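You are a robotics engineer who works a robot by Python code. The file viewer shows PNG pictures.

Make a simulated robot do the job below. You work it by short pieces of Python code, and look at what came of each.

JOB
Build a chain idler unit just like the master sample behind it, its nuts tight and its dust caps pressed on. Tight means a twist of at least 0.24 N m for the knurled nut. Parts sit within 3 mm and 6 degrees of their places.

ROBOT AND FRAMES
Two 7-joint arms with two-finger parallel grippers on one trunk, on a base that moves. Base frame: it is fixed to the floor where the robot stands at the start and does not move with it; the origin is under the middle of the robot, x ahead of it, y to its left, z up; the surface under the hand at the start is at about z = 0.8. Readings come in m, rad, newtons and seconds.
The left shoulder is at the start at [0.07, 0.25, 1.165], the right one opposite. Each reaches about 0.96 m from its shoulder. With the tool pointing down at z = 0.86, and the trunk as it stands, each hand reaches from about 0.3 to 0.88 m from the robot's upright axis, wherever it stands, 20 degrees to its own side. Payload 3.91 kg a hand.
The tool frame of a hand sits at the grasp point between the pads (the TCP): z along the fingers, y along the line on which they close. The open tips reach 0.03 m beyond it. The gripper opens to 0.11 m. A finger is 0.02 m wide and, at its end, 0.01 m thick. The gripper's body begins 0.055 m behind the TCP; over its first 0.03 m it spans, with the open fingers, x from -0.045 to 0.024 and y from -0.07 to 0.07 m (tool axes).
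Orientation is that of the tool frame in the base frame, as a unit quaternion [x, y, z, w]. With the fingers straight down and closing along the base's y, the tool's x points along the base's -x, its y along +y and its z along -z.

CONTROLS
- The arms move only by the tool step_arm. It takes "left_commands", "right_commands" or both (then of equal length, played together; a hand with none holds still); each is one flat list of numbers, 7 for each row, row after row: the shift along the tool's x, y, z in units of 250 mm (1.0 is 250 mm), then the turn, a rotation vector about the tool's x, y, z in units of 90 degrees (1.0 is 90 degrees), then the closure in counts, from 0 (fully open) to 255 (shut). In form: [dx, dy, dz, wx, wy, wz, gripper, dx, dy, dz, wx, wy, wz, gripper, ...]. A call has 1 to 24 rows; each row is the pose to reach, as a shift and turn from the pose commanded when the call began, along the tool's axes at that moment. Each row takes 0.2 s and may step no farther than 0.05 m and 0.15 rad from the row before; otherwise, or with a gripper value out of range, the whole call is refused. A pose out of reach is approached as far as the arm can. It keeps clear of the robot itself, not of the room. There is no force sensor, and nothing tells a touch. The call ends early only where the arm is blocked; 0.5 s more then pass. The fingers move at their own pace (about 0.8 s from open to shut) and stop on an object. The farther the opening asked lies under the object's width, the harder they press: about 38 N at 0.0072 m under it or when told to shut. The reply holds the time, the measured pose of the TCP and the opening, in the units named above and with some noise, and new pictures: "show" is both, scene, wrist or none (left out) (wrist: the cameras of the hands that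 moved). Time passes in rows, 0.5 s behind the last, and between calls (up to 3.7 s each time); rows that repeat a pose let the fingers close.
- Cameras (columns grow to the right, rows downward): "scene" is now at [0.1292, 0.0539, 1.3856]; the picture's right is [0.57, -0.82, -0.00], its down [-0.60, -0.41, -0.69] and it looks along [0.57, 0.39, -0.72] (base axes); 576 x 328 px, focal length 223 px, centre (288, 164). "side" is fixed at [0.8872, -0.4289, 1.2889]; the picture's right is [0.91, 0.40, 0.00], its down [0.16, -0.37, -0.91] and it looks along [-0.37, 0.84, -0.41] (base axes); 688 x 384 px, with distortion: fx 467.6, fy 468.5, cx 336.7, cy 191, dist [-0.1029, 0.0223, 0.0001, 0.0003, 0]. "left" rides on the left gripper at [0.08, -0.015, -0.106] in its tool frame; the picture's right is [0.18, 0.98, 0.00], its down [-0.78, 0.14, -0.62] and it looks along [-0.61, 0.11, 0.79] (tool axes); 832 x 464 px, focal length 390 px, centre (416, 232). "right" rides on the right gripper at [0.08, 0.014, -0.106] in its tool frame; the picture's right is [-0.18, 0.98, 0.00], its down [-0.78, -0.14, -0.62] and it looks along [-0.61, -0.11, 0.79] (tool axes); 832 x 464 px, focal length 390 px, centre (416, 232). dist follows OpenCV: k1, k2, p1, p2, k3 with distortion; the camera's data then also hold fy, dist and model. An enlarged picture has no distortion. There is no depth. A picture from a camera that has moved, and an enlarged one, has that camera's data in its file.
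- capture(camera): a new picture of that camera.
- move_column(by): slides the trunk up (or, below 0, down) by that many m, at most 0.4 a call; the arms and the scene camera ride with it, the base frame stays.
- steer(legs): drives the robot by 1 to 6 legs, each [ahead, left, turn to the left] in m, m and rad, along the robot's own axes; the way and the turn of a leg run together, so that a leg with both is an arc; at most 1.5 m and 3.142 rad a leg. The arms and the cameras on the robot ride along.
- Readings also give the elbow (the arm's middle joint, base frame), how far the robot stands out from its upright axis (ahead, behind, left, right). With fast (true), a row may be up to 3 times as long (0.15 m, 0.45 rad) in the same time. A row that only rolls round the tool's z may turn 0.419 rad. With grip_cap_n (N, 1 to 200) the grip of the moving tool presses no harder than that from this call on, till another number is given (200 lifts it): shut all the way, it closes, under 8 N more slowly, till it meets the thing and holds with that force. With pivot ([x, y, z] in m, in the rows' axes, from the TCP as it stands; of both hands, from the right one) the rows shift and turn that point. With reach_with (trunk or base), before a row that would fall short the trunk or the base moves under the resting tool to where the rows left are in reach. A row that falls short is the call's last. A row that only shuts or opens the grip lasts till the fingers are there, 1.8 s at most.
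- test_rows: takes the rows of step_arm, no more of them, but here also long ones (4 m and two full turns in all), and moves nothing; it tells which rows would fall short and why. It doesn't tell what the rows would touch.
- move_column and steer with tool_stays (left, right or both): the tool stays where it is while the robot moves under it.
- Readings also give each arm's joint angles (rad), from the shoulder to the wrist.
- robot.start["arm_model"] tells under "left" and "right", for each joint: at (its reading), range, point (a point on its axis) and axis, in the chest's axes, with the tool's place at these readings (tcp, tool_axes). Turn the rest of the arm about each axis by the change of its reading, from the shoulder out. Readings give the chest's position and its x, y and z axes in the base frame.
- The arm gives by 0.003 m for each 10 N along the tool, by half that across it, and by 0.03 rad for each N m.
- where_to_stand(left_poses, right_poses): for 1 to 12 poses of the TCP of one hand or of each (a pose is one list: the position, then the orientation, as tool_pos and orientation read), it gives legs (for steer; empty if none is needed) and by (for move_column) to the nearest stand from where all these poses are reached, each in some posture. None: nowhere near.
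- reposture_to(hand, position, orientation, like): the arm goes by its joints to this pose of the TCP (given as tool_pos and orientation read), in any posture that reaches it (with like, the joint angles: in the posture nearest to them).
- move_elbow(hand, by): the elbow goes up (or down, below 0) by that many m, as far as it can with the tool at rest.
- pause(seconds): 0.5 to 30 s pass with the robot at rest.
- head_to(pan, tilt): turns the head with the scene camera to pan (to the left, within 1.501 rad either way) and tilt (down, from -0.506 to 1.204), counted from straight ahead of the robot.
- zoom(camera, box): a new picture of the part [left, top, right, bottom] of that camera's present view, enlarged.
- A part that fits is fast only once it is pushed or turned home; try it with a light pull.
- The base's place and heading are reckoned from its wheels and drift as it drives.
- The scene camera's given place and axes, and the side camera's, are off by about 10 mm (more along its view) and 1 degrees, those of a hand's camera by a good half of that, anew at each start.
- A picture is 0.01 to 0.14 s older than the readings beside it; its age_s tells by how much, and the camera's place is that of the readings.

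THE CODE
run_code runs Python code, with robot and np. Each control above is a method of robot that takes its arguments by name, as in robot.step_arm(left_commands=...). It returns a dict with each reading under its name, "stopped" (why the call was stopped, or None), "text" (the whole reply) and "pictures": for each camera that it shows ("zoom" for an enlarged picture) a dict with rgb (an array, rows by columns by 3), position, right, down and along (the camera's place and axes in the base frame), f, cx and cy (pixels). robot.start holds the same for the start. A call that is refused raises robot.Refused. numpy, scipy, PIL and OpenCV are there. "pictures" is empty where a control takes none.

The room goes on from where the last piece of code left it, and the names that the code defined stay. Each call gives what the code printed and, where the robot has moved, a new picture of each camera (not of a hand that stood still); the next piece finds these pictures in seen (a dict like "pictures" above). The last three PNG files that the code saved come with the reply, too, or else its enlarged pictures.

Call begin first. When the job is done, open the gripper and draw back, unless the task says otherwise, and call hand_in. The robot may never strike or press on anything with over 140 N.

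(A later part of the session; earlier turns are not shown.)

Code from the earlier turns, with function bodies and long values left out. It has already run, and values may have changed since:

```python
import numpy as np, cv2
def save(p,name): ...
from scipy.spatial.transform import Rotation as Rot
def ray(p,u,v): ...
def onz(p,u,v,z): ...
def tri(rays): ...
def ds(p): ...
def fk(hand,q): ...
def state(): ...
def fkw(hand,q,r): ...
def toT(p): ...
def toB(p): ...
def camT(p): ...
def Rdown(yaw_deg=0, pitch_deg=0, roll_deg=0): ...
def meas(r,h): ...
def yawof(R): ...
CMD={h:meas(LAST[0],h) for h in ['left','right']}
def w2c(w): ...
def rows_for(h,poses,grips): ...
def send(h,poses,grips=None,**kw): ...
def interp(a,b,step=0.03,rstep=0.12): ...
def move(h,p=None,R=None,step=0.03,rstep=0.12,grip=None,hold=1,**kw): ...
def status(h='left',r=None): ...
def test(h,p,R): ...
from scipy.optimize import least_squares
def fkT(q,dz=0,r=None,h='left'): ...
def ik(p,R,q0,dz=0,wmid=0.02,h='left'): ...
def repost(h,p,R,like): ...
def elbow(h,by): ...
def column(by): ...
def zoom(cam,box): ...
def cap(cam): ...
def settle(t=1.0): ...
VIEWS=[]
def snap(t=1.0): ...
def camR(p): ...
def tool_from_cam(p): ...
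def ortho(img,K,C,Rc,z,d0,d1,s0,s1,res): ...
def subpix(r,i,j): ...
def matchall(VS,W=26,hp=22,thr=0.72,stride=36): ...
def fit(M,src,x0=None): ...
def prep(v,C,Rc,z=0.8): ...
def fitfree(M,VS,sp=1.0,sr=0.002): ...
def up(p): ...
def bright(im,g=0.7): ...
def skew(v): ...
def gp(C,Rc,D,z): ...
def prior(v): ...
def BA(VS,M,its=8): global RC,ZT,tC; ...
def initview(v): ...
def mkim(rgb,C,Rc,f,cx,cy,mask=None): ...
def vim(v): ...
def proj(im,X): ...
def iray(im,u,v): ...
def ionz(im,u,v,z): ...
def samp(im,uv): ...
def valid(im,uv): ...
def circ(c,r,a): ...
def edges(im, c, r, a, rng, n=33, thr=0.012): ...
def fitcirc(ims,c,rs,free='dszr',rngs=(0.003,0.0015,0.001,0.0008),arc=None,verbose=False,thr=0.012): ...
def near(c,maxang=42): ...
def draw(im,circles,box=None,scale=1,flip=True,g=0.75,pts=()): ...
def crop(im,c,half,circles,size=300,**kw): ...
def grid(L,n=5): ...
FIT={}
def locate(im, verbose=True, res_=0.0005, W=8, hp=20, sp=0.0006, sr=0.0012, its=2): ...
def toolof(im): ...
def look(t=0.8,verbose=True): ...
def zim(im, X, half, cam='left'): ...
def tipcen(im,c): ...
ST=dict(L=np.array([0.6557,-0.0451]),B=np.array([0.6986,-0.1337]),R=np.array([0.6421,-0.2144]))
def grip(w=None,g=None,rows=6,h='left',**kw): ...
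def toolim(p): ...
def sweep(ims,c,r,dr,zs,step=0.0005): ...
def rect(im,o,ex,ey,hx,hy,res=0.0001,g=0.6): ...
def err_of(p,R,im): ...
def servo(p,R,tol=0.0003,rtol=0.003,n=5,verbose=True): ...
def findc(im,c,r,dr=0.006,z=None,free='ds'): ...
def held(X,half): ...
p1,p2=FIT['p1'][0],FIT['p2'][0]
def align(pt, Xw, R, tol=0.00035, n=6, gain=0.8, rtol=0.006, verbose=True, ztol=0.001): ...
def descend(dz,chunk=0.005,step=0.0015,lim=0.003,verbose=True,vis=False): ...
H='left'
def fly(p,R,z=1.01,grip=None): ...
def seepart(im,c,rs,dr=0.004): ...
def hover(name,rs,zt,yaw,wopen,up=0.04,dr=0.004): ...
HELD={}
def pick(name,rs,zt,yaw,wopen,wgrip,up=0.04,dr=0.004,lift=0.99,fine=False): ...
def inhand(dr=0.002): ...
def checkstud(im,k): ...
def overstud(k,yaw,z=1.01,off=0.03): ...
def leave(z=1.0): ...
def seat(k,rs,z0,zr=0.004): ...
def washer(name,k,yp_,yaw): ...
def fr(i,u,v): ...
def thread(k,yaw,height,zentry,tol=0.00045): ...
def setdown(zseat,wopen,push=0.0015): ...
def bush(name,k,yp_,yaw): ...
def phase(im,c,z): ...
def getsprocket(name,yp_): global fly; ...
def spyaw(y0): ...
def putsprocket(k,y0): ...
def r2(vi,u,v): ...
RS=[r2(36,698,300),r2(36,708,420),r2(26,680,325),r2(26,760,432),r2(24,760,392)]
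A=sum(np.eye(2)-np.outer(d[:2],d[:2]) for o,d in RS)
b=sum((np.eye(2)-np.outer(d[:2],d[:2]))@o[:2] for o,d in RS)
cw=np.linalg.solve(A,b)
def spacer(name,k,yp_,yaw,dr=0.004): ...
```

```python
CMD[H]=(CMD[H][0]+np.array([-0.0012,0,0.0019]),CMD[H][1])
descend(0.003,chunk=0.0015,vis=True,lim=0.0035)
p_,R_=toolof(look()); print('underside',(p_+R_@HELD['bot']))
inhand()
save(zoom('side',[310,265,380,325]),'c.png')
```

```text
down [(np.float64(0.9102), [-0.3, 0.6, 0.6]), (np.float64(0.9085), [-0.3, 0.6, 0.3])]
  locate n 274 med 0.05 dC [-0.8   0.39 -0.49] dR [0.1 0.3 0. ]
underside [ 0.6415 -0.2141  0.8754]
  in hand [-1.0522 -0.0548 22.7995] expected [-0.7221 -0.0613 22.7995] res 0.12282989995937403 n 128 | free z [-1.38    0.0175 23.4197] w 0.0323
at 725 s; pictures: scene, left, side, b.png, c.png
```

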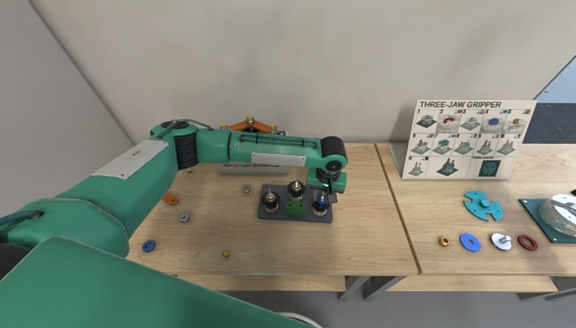

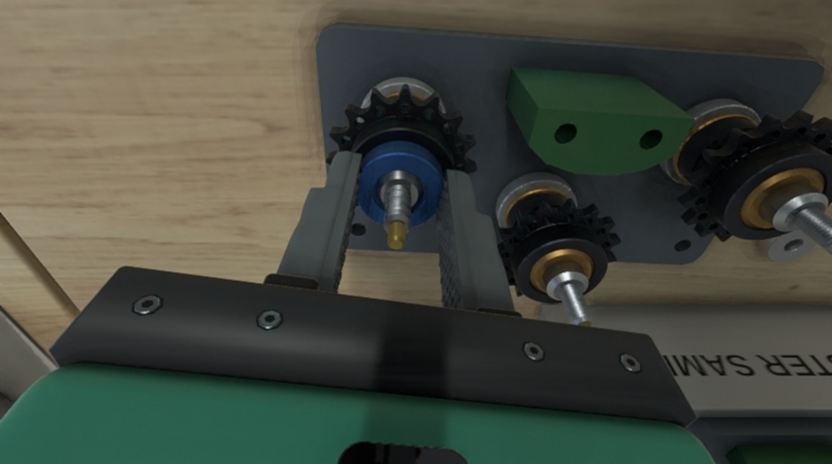

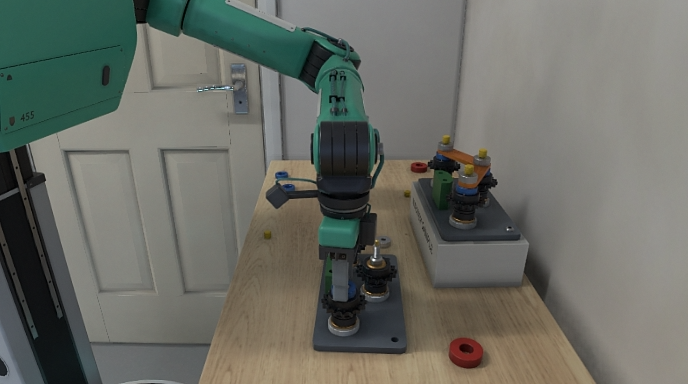

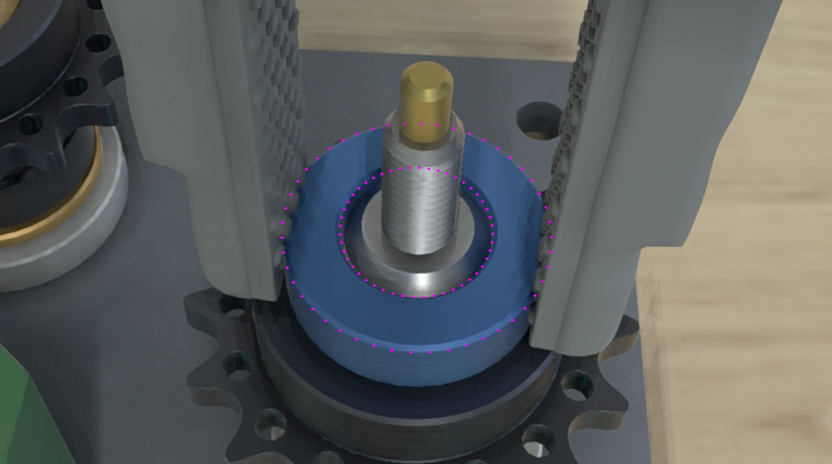

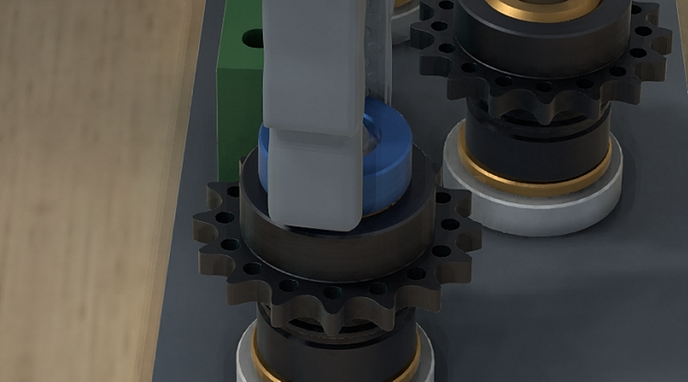

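```python
grip(0.046); leave(); seat('R',[0.018,0.0102],0.8855)
def align(pt,Xw,R,tol=0.00035,n=6,gain=0.8,rtol=0.006,verbose=True,ztol=0.001):
    pt=np.array(pt,float); B=[]
    for i in range(n+1):
        im=look(0.6,verbose=False); p_,R_=toolof(im); e=np.array(Xw)-(p_+R_@pt); w=Rot.from_matrix(R@R_.T).as_rotvec(); B.append(p_-CMD[H][0])
        if verbose: print('  align n=%d err mm'%im['n'],(e*1000).round(2),'mrad',(w*1000).round(1))
        if (np.linalg.norm(e[:2])<tol and abs(e[2])<ztol and np.abs(w).max()<rtol) or i==n: break
        assert np.linalg.norm(e)<0.008
        w=w*0.8*(np.abs(w)>0.003); p0,R0=CMD['left']; R1=Rot.from_rotvec(w).as_matrix()@R0
        move('left',p0+e*gain+R0@pt-R1@pt,R1)
    CMD[H]=(CMD[H][0]+np.mean(B,0)*(0.7 if len(B)==1 else 1),CMD[H][1])
    return im
move(H,[0.62,0.15,1.02],Rdown(-10),step=0.035)
spacer('b2','B',-15,-8)
```

```text
locate n 551 med 0.05 dC [-0.16 -0.34  0.27] dR [-0.1 -0.7 -0.4]
  seat R top z 0.8849 expected 0.8855 score 0.138
left pos [0.522  0.3369 0.8729] yaw -14.8 err mm [ 1.46  0.57 -0.6 ] deg [-0.19 -0.17  0.24] w 0.0534 elb [0.342 0.531 1.327] q [ 0.97  1.72 -1.84  2.13  1.1  -0.8   0.63]
  locate n 185 med 0.06 dC [-0.21 -0.7   0.97] dR [ 0.  -0.2 -1.2]
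  part at [0.5207 0.3364 0.8108] shift mm [0.12 0.11 0.  ] res 0.04372530784864728 n 144
  align n=83 err mm [1.29 0.36 0.42] mrad [ 3.5 -0.3 -3.5]
  align n=96 err mm [-0.58 -0.07  0.01] mrad [-5.8 -0.8  5.1]
  part at [0.5206 0.3364 0.8108] shift mm [-0.02 -0.03  0.  ] res 0.047647187647701685 n 144
  gripped w 0.0342 tcp [0.5216 0.3371 0.8336]
  in hand [-0.2262  0.0165 22.7927] expected [ 0.6502  0.     22.7927] res 0.10079170601355082 n 139 | free z [-0.3917  0.0068 23.067 ] w 0.0342
  locate n 695 med 0.05 dC [-0.17 -0.11 -0.37] dR [-0.9 -0.6 -0.4]
  plate check [('tipB', [0.13, -0.02]), ('h1', [0.07, 0.14]), ('h2', [0.06, -0.18])]
  in hand [-0.2095 -0.0187 22.7927] expected [-0.2262  0.0165 22.7927] res 0.09341052791243201 n 142 | free z [-0.4438 -0.0116 23.1684] w 0.0342
  align n=456 err mm [ 0.34 -1.3  -0.09] mrad [-5.  -3.3 -0.7]
  align n=247 err mm [ 0.43  0.17 -0.01] mrad [-4.7 -3.2 -0.3]
  align n=240 err mm [-0.25 -0.69 -0.2 ] mrad [ 2.8  4.7 -0.4]
  align n=240 err mm [0.15 0.51 0.7 ] mrad [ 1.6 -4.6 -0.2]
  align n=247 err mm [ 0.4  -0.41 -0.48] mrad [ 0.3  3.6 -0.3]
  align n=251 err mm [ 0.46 -0.37 -0.41] mrad [ 0.5  3.5 -0.1]
  align n=227 err mm [-0.15 -0.17  0.43] mrad [-0.5 -6.3  0.2]
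  align n=239 err mm [0.11 0.09 0.32] mrad [ 6.6  1.5 -0.1]
  down [(np.float64(0.919), [-0.1, -0.1, -0.1]), (np.float64(0.9152), [-0.2, 0.7, -0.9]), (np.float64(0.9125), [-0.5, 0.2, -0.6])]
  down [(np.float64(0.9092), [-0.2, 0.2, -1.0]), (np.float64(0.9085), [0.2, 0.2, 1.2])]
  underside at 0.8754 seat 0.8752
  locate n 702 med 0.06 dC [-0.05  0.39 -0.3 ] dR [ 0.8 -0.3 -0.8]
  seat B top z 0.8869 expected 0.8855 score 0.140
at 777 s; pictures: scene, left, side, a.png, b.png, c.png
```

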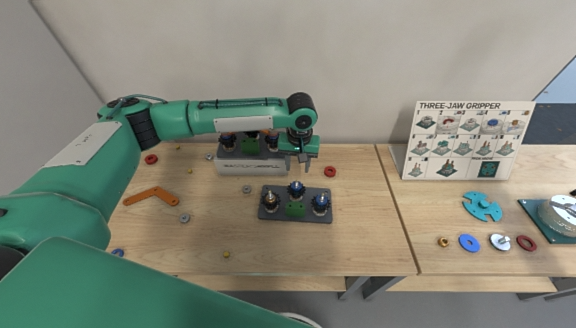

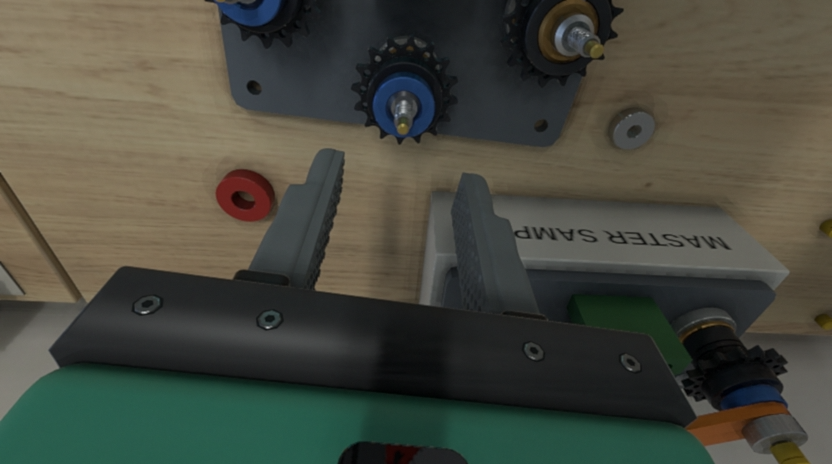

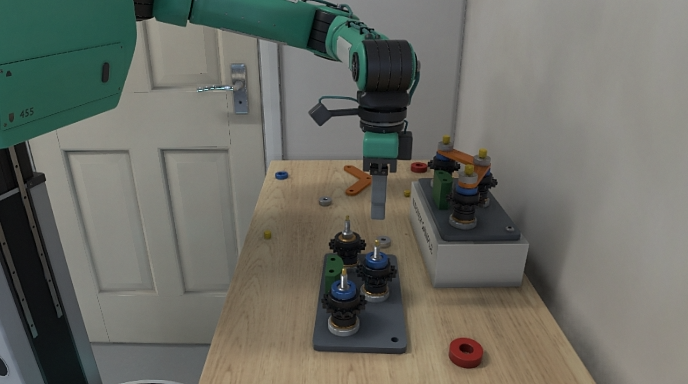

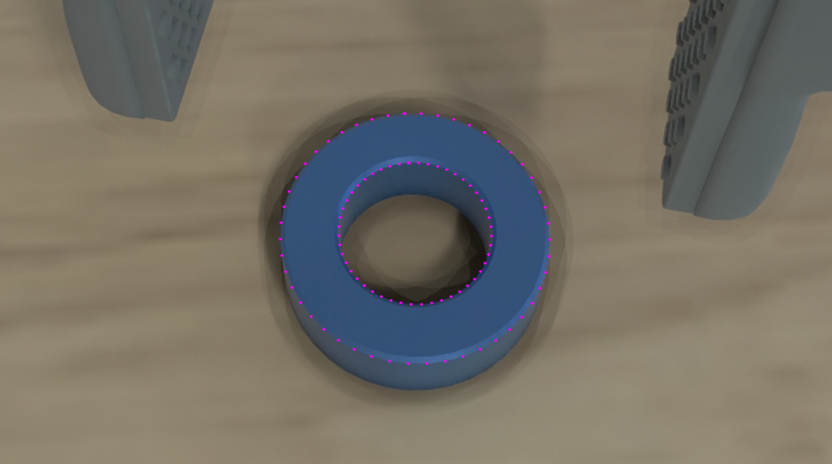

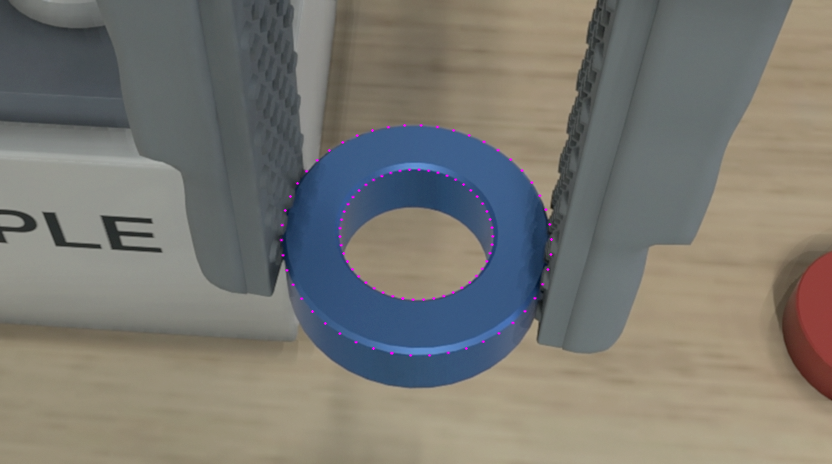

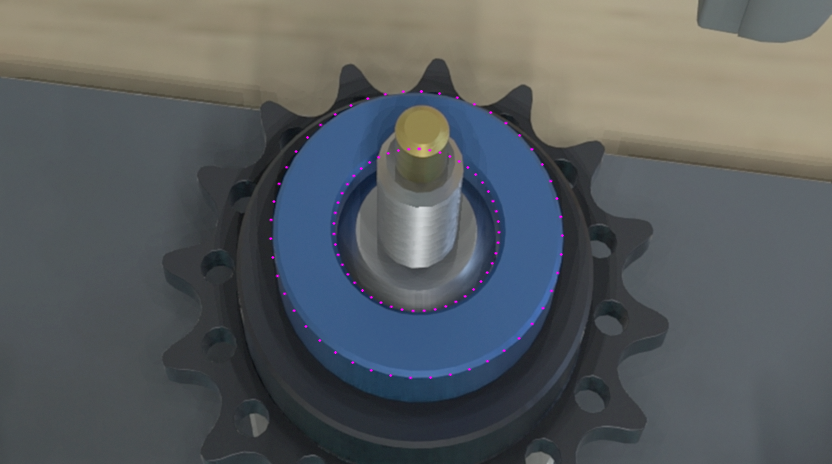

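```python
move(H,[0.60,0.25,1.02],Rdown(-10),step=0.035)
print(test(H,[0.498,0.428,0.834],Rdown(-10))['text'])
FIT['b3']=(np.array([0.498,0.428,0.8107]),)+tuple(FIT['b3'][1:])
spacer('b3','L',-10,3,dr=0.007)
```

```text
every row is in reach
left pos [0.4984 0.4283 0.872 ] yaw -10.0 err mm [ 0.43  0.34 -1.5 ] deg [ 0.04  0.11 -0.04] w 0.054 elb [0.289 0.534 1.349] q [ 1.05  1.87 -1.97  2.01  1.26 -0.7   0.38]
  locate n 45 med 0.11 dC [ 0.3  -1.02  0.03] dR [-0.7 -0.3 -0.8]
  part at [0.4965 0.4282 0.8107] shift mm [-1.51  0.17  0.  ] res 0.05196538315840188 n 144
  align n=11 err mm [-0.87 -0.55  0.85] mrad [ 0.3 -2.   2.5]
  align n=12 err mm [ 0.03 -0.38 -0.69] mrad [-0.6 -0.4  2.6]
  part at [0.4966 0.4286 0.8107] shift mm [0.1  0.42 0.  ] res 0.050015399171031774 n 144
  gripped w 0.0327 tcp [0.4962 0.4282 0.8343]
  in hand [-0.2213 -0.024  23.5952] expected [-0.3895  0.     23.5952] res 0.11389393815100686 n 135 | free z [ 0.1221 -0.0643 23.0486] w 0.0327
  locate n 823 med 0.06 dC [ 0.02  0.04 -0.43] dR [-0.5  0.4 -1.2]
  plate check [('tipL', [-0.02, 0.04]), ('h1', [0.11, 0.14]), ('h2', [0.09, -0.1])]
  in hand [-0.2529 -0.0249 23.5952] expected [-0.2213 -0.024  23.5952] res 0.11869978224617224 n 142 | free z [ 0.1657 -0.0725 22.8983] w 0.0327
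  align n=302 err mm [-0.01  1.02 -0.4 ] mrad [-2.7  0.1 -2.1]
  align n=208 err mm [ 0.36  0.57 -0.43] mrad [-2.9 -0.2 -2.2]
  align n=200 err mm [ 0.31  0.59 -0.47] mrad [-3.   0.2 -2.3]
  align n=204 err mm [ 0.31  0.58 -0.47] mrad [-2.9 -0.2 -2.3]
  align n=191 err mm [ 0.63 -1.35  0.25] mrad [-3.  -0.2 -2.4]
  align n=213 err mm [-0.01 -0.31  0.01] mrad [ 4.7 -0.9 -2.3]
  down [(np.float64(0.9201), [0.0, 0.5, 0.2]), (np.float64(0.9168), [-0.3, 0.3, -0.1]), (np.float64(0.9138), [-0.2, 0.4, -0.1])]
  down [(np.float64(0.9108), [-0.3, 0.3, -0.2]), (np.float64(0.9085), [-0.2, 0.2, 0.4])]
  underside at 0.8746 seat 0.8752
  locate n 627 med 0.08 dC [-0.37 -0.77  0.42] dR [ 1.2  0.4 -0. ]
  seat L top z 0.8843 expected 0.8855 score 0.143
at 820 s; pictures: scene, left, side, a.png, b.png, c.png
```

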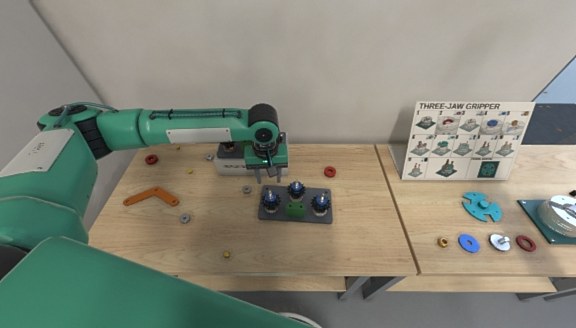

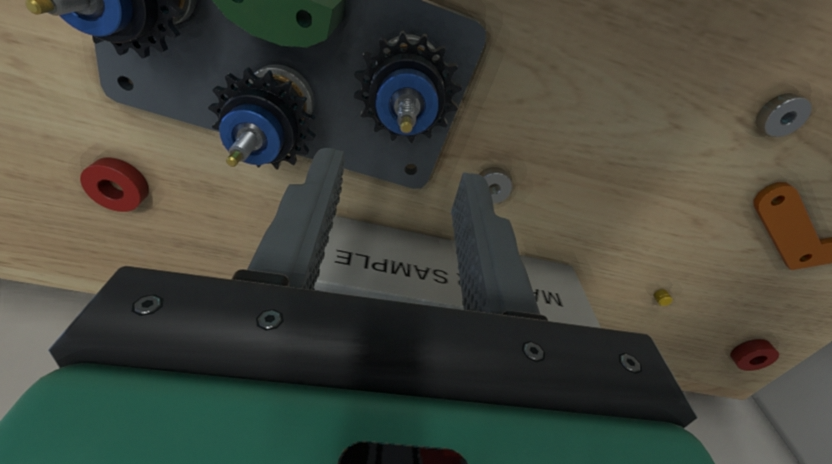

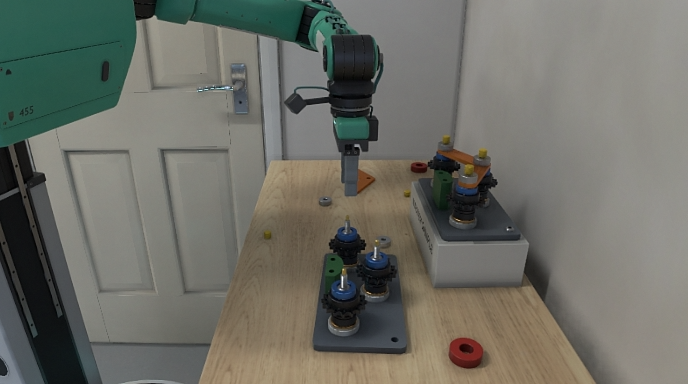

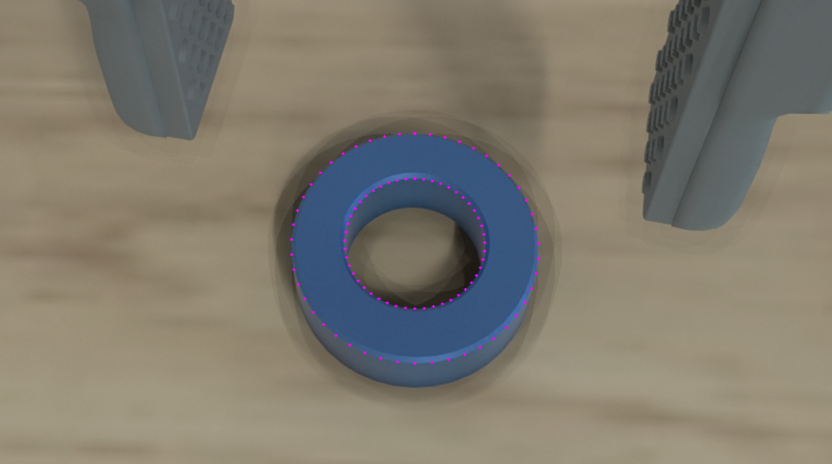

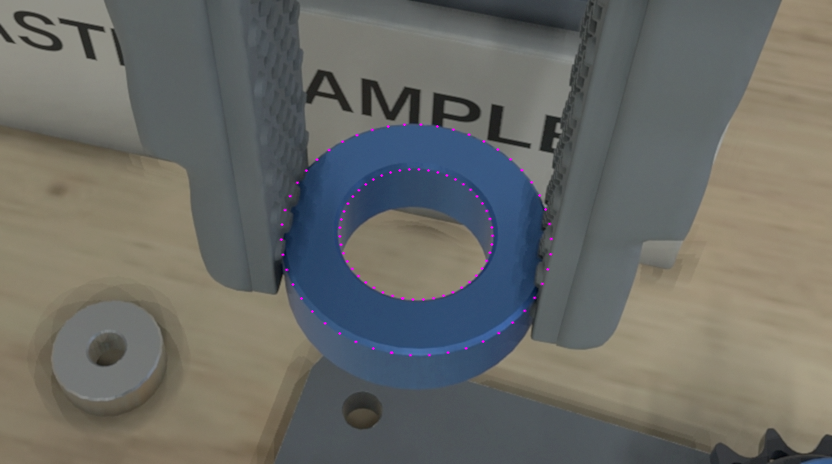

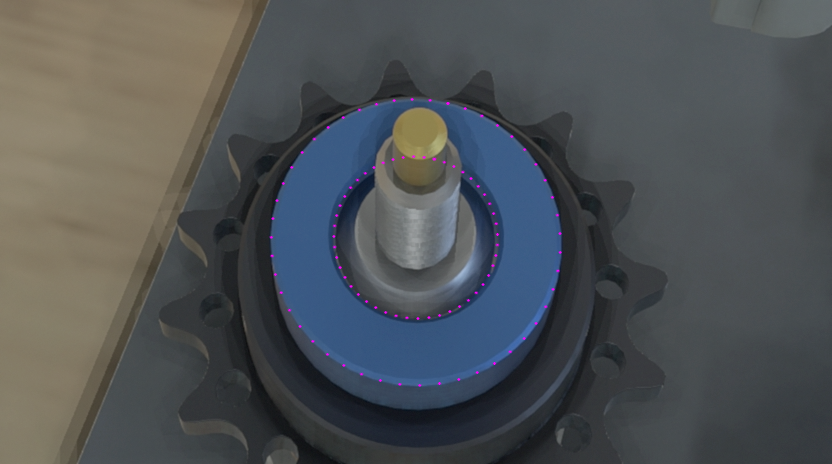

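```python
fly([0.68,0.39,1.0],Rdown(-10),grip=w2c(0.11)); im=look()
HB={}
for n in ['hL','hB','hR']:
    f_,z=seepart(im,FIT[n][0],[0.0056]); assert f_[2]<0.2 and f_[3]>50; HB[n]=f_[0]
a=(HB['hB']-HB['hL']); a/=np.linalg.norm(a); yb=np.degrees(np.arctan2(a[1],a[0])); print(yb)
gb=HB['hB']-a*0.023; Rb=Rdown(yb)
move(H,[gb[0],gb[1],0.93],Rb,grip=w2c(0.050)); move(H,[gb[0],gb[1],0.845],step=0.02); status()
im=align([0,0,0],[gb[0],gb[1],0.845],Rb,tol=0.0006,n=3)
f_,z=seepart(im,HB['hB'],[0.0056]); save(draw(zim(im,np.r_[gb[:2],0.808],0.045),[(f_[0],0.0056)]),'a.png')
```

```text
locate n 584 med 0.07 dC [ 0.02 -0.34 -0.2 ] dR [ 1.6  0.5 -0.5]
  part at [0.6873 0.4812 0.8081] shift mm [ 0.19 -0.04  0.  ] res 0.10698504896534045 n 72
  part at [0.7358 0.3957 0.8081] shift mm [-0.02  0.07  0.  ] res 0.10890016446222844 n 72
  part at [0.6846 0.3115 0.8081] shift mm [0.03 0.04 0.  ] res 0.10754855476951837 n 72
-60.43689386591233
left pos [0.7242 0.4159 0.8413] yaw -60.6 err mm [-0.28  0.24 -3.7 ] deg [ 0.16  0.17 -0.15] w 0.0499 elb [0.434 0.497 1.252] q [ 0.84  1.42 -1.47  1.44  1.54 -0.94 -0.73]
  align n=154 err mm [0.04 0.33 1.64] mrad [-1.1 -2.5  2.3]
  align n=143 err mm [-0.27  0.37  0.06] mrad [-1.7 -3.6  2.4]
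  part at [0.7358 0.3957 0.8081] shift mm [-0.01  0.01  0.  ] res 0.21828156233470514 n 72
at 831 s; pictures: scene, left, side, a.png
```

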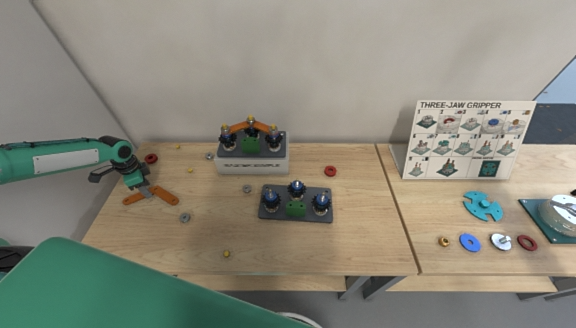

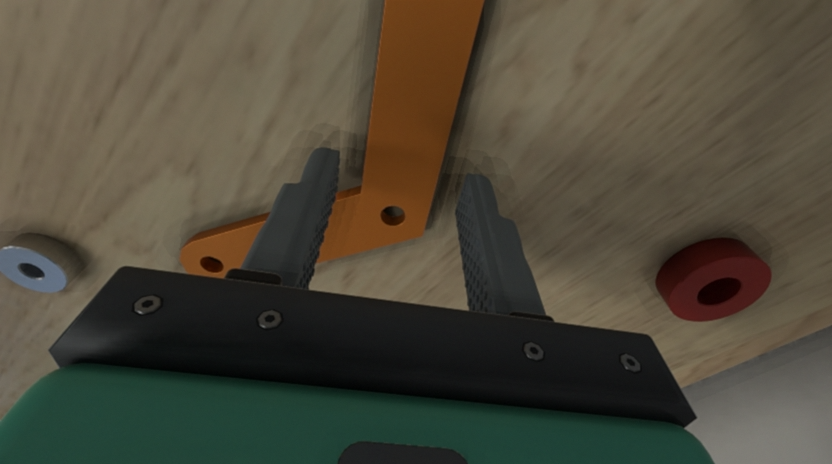

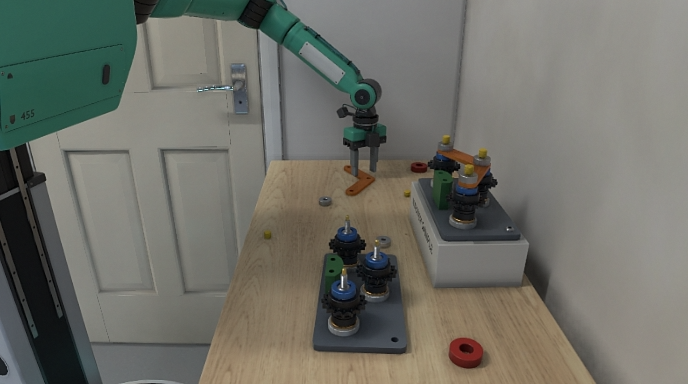

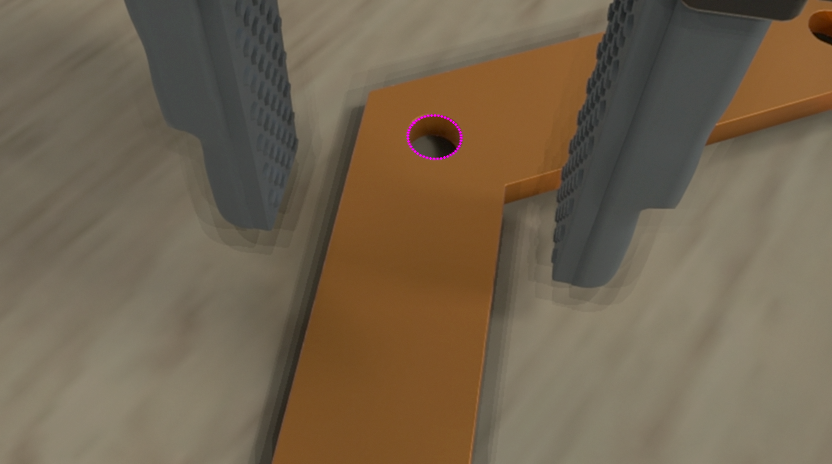

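```python
move(H,CMD[H][0]-[0,0,0.0125],step=0.003)
w=grip(0.018); im=look(); p_,R_=toolof(im); print(w,p_)
def bridgeinhand(exp):
    out={}; L=[]
    for n in ['hB','hR']:
        g=exp[n]; z=held(g,0.012); f_=fitcirc([z],sweep([z],g,0.0055,0.003,[g[2]],step=0.0004),[0.0055],free='dsr',rngs=(0.001,0.0007,0.0005))
        print(n,f_[0]*1000,'exp',g*1000,f_[1:]); out[n]=f_[0]; L.append(draw(z,[(f_[0],f_[1][0])]))
    save(grid(L,2),'a.png'); return out
E0={n:R_.T@(HB[n]-p_) for n in HB}; print(E0)
E1=bridgeinhand(E0)
move(H,CMD[H][0]+[0,0,0.012],step=0.003); move(H,CMD[H][0]+[0,0,0.03],step=0.01); settle(1)
E2=bridgeinhand(E1)
save(zoom('side',[320,120,420,210]),'b.png')
```

```text
locate n 129 med 0.08 dC [ 0.61 -0.69  0.57] dR [-0.2 -0.8 -0.4]
0.0314 [0.7254 0.4156 0.8331]
{'hL': array([ 0.0758, -0.0009,  0.0253]), 'hB': array([-0.0226, -0.0006,  0.0249]), 'hR': array([-0.0708, -0.0866,  0.025 ])}
hB [-22.9904   0.0376  24.8791] exp [-22.6102  -0.6331  24.8791] (array([0.0058]), 0.03726834345040182, 72)
hR [-71.5931 -86.2374  25.0225] exp [-70.7876 -86.5831  25.0225] (array([0.0062]), 0.0712163473956702, 19)
hB [-22.9594  -0.0067  24.8791] exp [-22.9904   0.0376  24.8791] (array([0.0059]), 0.043747297916041455, 72)
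hR [-70.3859 -86.17    25.0225] exp [-71.5931 -86.2374  25.0225] (array([0.0051]), 0.032058573587016165, 21)
at 838 s; pictures: scene, left, side, a.png, b.png
```

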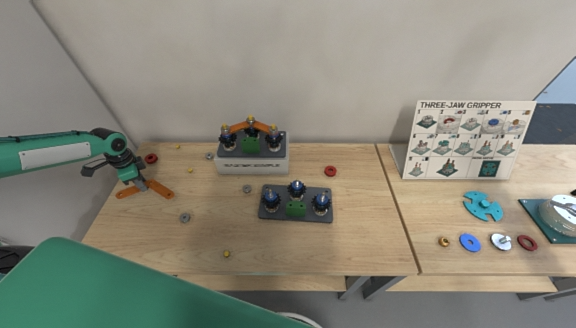

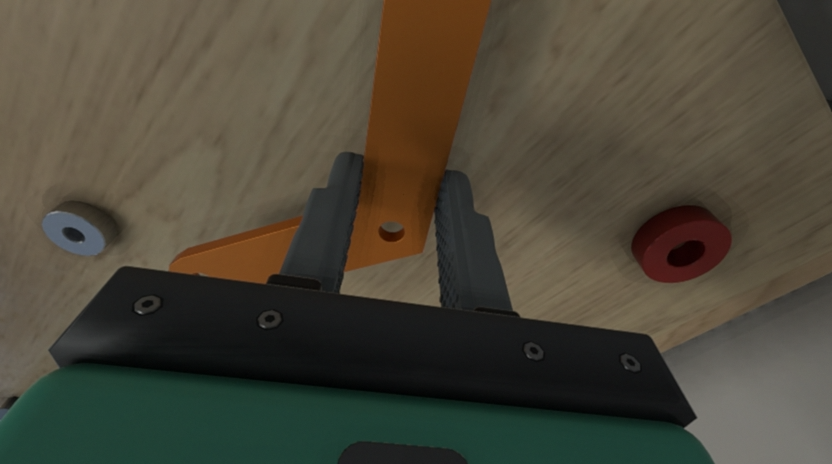

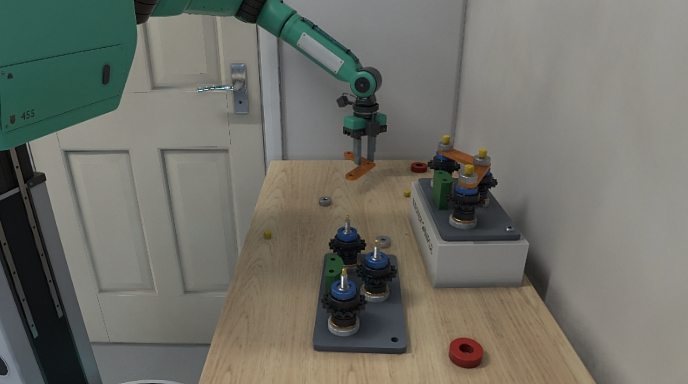

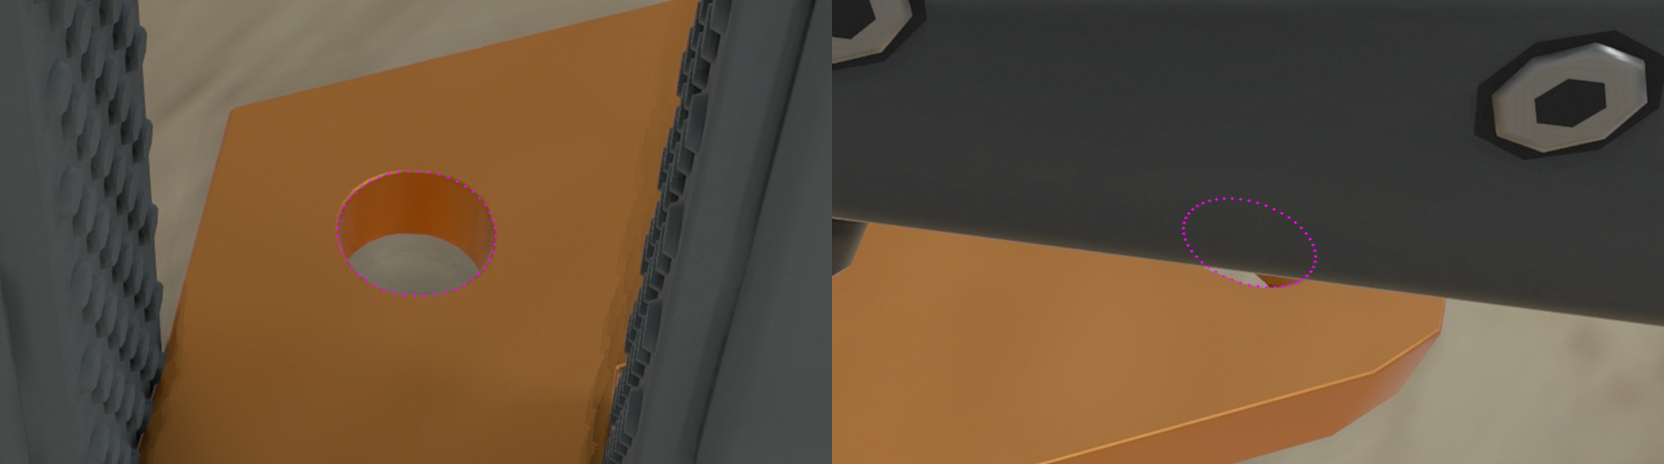

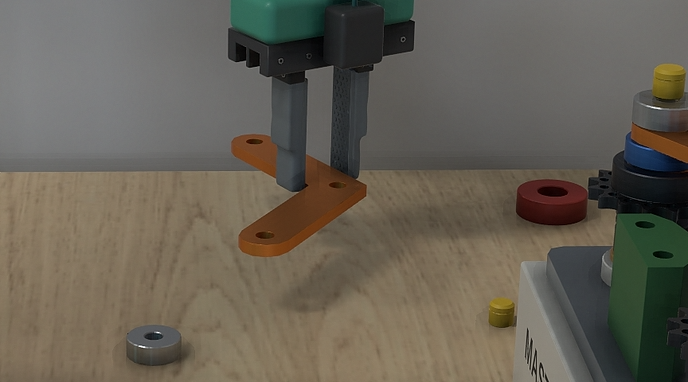

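```python
def bridgeyaw():
    z=toolim(zoom('left',[300,0,560,145])); out=[]
    for sg in (-1,1):
        xs=np.linspace(0.018,0.062,30); t=np.linspace(-0.002,0.002,61)
        X=np.stack([xs[:,None]+0*t,sg*0.016+t+0*xs[:,None],np.full((30,61),0.0249)],-1); uv=proj(z,X); I=samp(z,uv); ok=valid(z,uv).all(1)
        g=np.linalg.norm(I[:,2:]-I[:,:-2],axis=2); yy=sg*0.016+t[1:-1][np.argmax(g,1)]
        pf=np.polyfit(xs[ok],yy[ok],1); out.append(pf); print('  edge',sg,pf*1000,ok.sum(),np.std(np.polyval(pf,xs[ok])-yy[ok])*1000)
    return np.mean(out,0)
pf=bridgeyaw()
hB_=E2['hB']; dL=np.array([1,pf[0],0]); dL/=np.linalg.norm(dL)
ang=np.arctan2(pf[0],1)-np.arctan2(*(E0['hL']-E0['hB'])[[1,0]]); Rz=Rot.from_euler('z',ang).as_matrix()
EH={n:hB_+Rz@(E0[n]-E0['hB']) for n in E0}; print(EH)
cen=np.mean(list(EH.values()),0)+[0,0,0.0078]; SC=np.mean(list(ST.values()),0)
def bestyaw():
    f=lambda y: np.concatenate([(Rdown(y[0])@(EH['h'+k]-cen))[:2]-(ST[k]-SC) for k in ST])*1000
    s_=least_squares(f,[-64.]); print(s_.x,s_.fun); return s_.x[0]
ybr=bestyaw(); Rbr=Rdown(ybr)
move(H,[CMD[H][0][0],CMD[H][0][1],1.0],step=0.02,hold=0)
move(H,[0.67,0.2,1.0],step=0.025,hold=0)
tp=np.r_[SC,0]-Rbr@cen
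move(H,[tp[0],tp[1],1.0],Rbr,step=0.025); im=look()
for nm,c,r in [('tipL',np.r_[ST['L'],0.9158],0.003),('h1',FIT['plh1'][0],0.0054),('g1',np.r_[p1[:2],0.868],0.0043)]:
    print(nm,proj(im,c)/2,(findc(zim(im,c,0.012),c,r,0.002)[0]-c)*1000)
E3=bridgeinhand(E2); pf=bridgeyaw()
move(H,np.r_[SC,0.922]-Rbr@cen,Rbr,step=0.015)
im=align(cen,np.r_[SC,0.922],Rbr,tol=0.0006,rtol=0.005)
save(zoom('side',[300,205,410,305]),'b.png'); save(zoom('scene',[250,170,345,224]),'c.png')
```

```text
edge -1 [ -0.5572 -15.6999] 30 0.08928129919851635
  edge 1 [-1.2018 15.7133] 26 0.021689876137520197
{'hL': array([ 0.0754, -0.0001,  0.0253]), 'hB': array([-0.023 , -0.    ,  0.0249]), 'hR': array([-0.071, -0.086,  0.025])}
[-64.1885] [-0.0002 -0.0488  0.0117  0.0278 -0.0115  0.021 ]
  locate n 498 med 0.08 dC [ 0.26 -0.23  0.29] dR [-0.3 -0.  -0.8]
tipL [437.8246 -43.0213] [-2. -2.  0.]
h1 [541.5663   4.1134] [ 0.2072 -0.0204  0.    ]
g1 [322.9503  28.3309] [-0.1519 -0.4381  0.    ]
hB [-22.9746  -0.0113  24.8791] exp [-22.9594  -0.0067  24.8791] (array([0.0058]), 0.034295906086794295, 71)
hR [-70.2249 -86.2522  25.0225] exp [-70.3859 -86.17    25.0225] (array([0.005]), 0.03294225896959078, 21)
  edge -1 [ -0.2835 -16.142 ] 30 0.09286106835873945
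  edge 1 [-9.4038 16.1996] 26 0.25980229281829215
  align n=290 err mm [-0.66 -0.84 -1.29] mrad [-0.8 -0.2 -4.3]
  align n=288 err mm [-0.21 -0.85 -0.12] mrad [-3.2 -0.2  4.5]
  align n=288 err mm [-0.28 -0.97 -0.11] mrad [-3.1 -0.3  4.3]
  align n=293 err mm [-0.26  0.5   0.1 ] mrad [ 3.5 -0.9 -4.3]
at 853 s; pictures: scene, left, side, a.png, b.png, c.png
```

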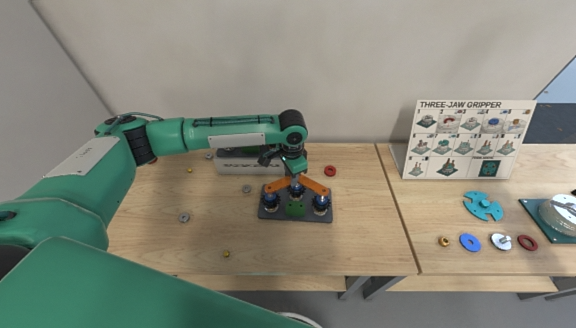

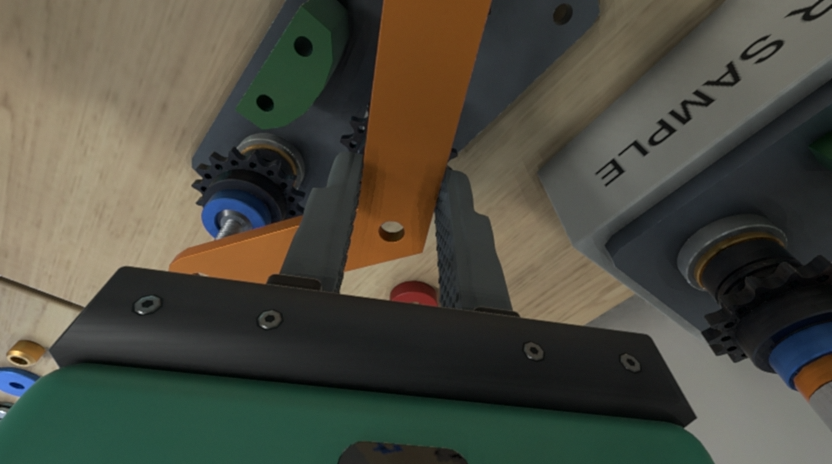

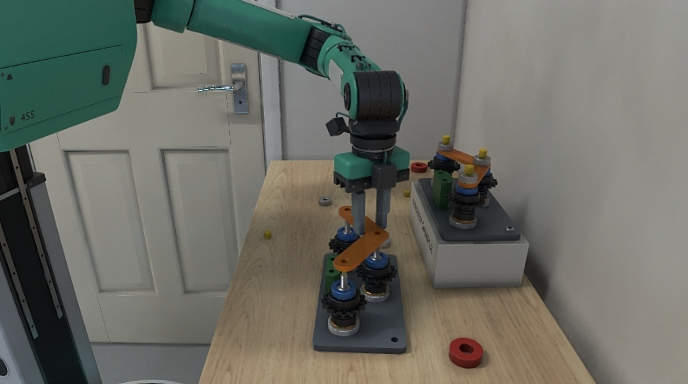

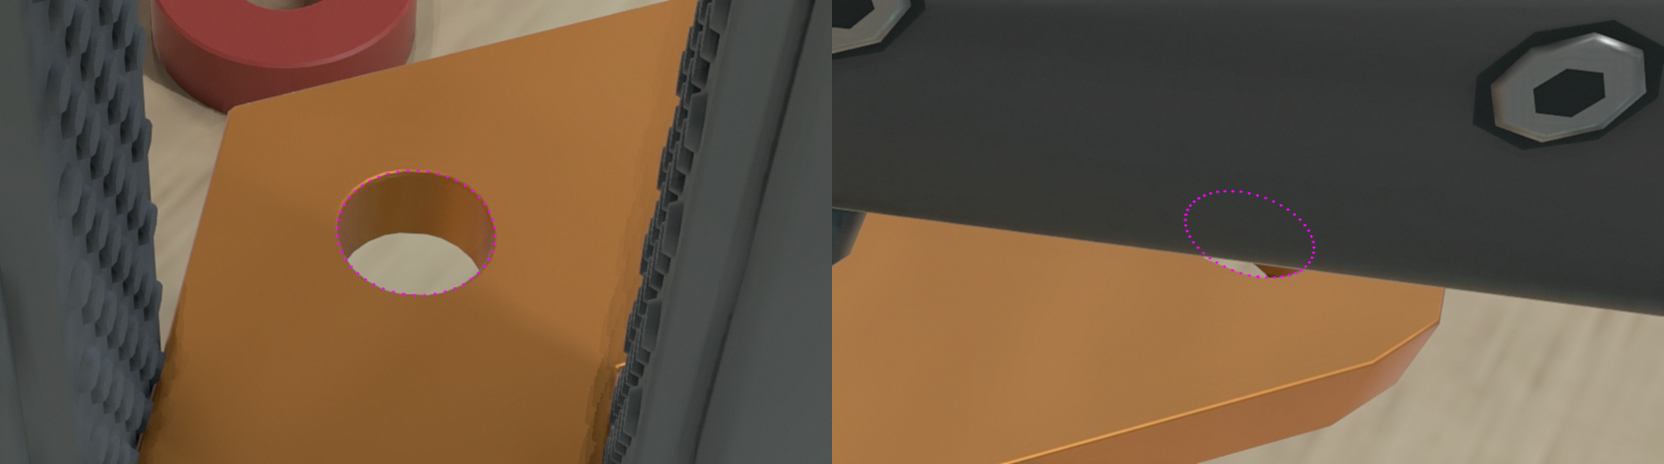

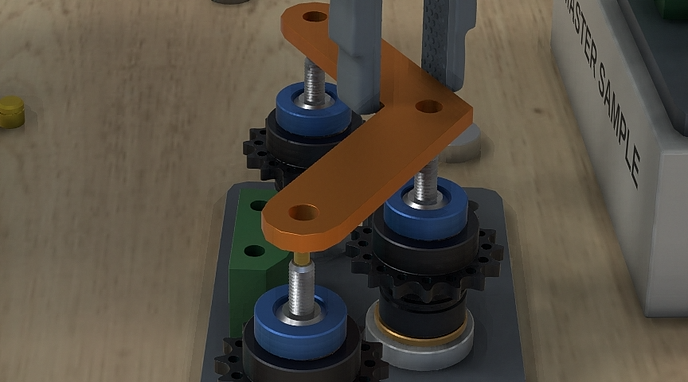

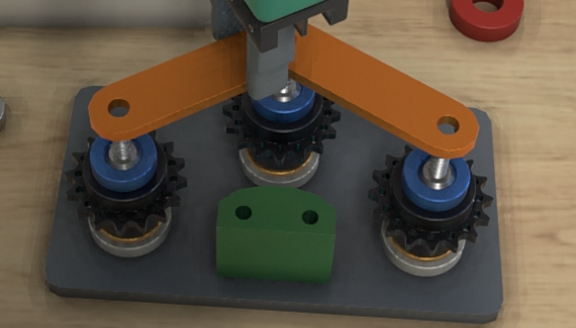

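```python
ok=descend(0.012,chunk=0.003,vis=True,lim=0.002)
if ok: im=align(cen,np.r_[SC,0.910],Rbr,tol=0.0004,rtol=0.005,n=4,gain=0.7)
save(zoom('side',[300,205,410,305]),'b.png'); save(zoom('scene',[250,170,345,224]),'c.png'); save(up(held(EH['hB'],0.015)),'a.png')
```

```text
down [(np.float64(0.9521), [-0.4, -0.2, 0.3]), (np.float64(0.9489), [-0.2, -0.5, 0.1]), (np.float64(0.9458), [-0.1, -0.8, 0.0]), (np.float64(0.9431), [-0.6, -0.7, 0.3])]
  align n=259 err mm [ 0.51  1.34 -0.34] mrad [ 3.9 -0.1 -4.5]
  align n=255 err mm [ 0.51  1.28 -0.3 ] mrad [ 4.1 -0.1 -4.4]
  align n=248 err mm [-0.16 -0.66 -0.  ] mrad [ 1.1 -0.9  4.4]
  align n=253 err mm [ 0.14 -0.51  0.22] mrad [ 1.2 -0.9  4.4]
  align n=248 err mm [ 0.4   0.93 -0.5 ] mrad [-0.8 -0.3 -4.2]
at 863 s; pictures: scene, left, side, b.png, c.png, a.png
```

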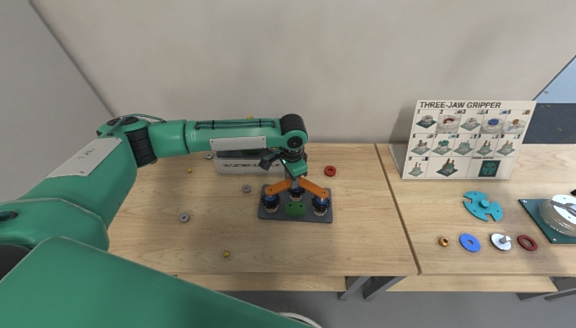

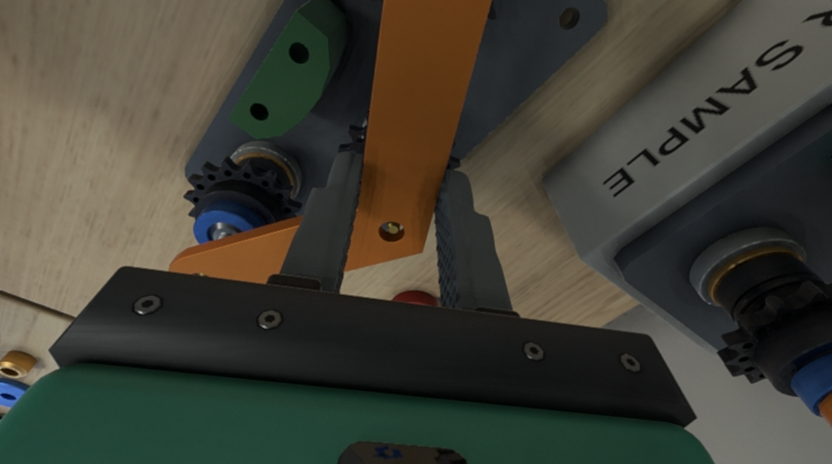

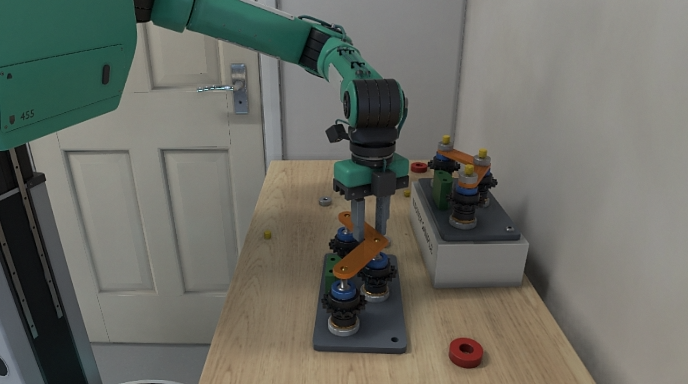

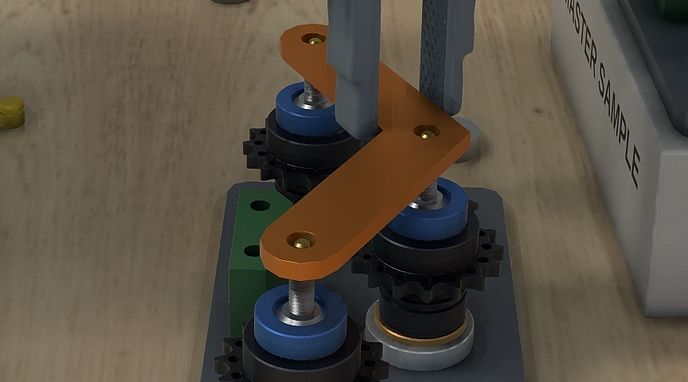

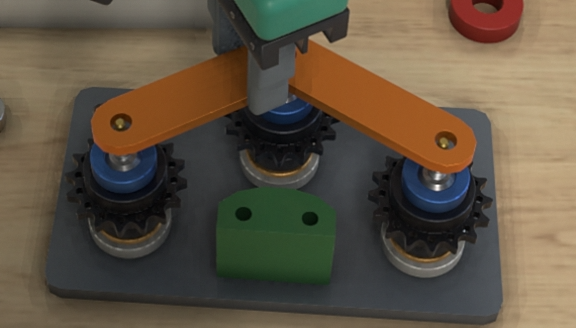

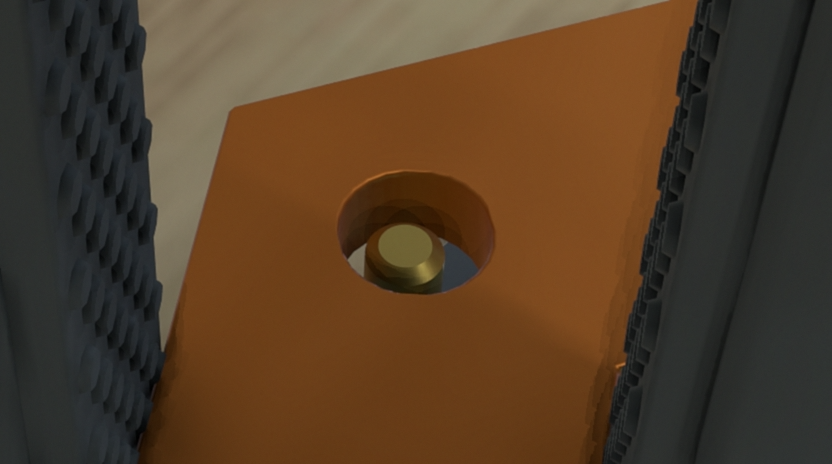

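```python
im=align(cen,np.r_[SC,0.910],Rbr,tol=0.0006,rtol=0.006,n=4,gain=0.5)
ok=descend(0.012,chunk=0.002,vis=True,lim=0.0022)
save(zoom('side',[300,205,410,305]),'b.png'); save(zoom('scene',[250,170,345,224]),'c.png')
```

```text
align n=248 err mm [ 0.38  0.86 -0.47] mrad [-0.8 -0.4 -4.3]
  align n=255 err mm [-0.53 -0.05 -0.2 ] mrad [-1.1 -1.4 -4.3]
  down [(np.float64(0.9413), [-0.2, -0.1, 0.2]), (np.float64(0.9383), [0.0, 0.5, -0.7]), (np.float64(0.9365), [0.6, 0.1, -0.6]), (np.float64(0.9342), [0.5, 0.3, -0.8]), (np.float64(0.9331), [0.9, 0.0, -0.0]), (np.float64(0.9303), [0.9, 0.1, -0.7])]
at 873 s; pictures: scene, left, side, b.png, c.png
```

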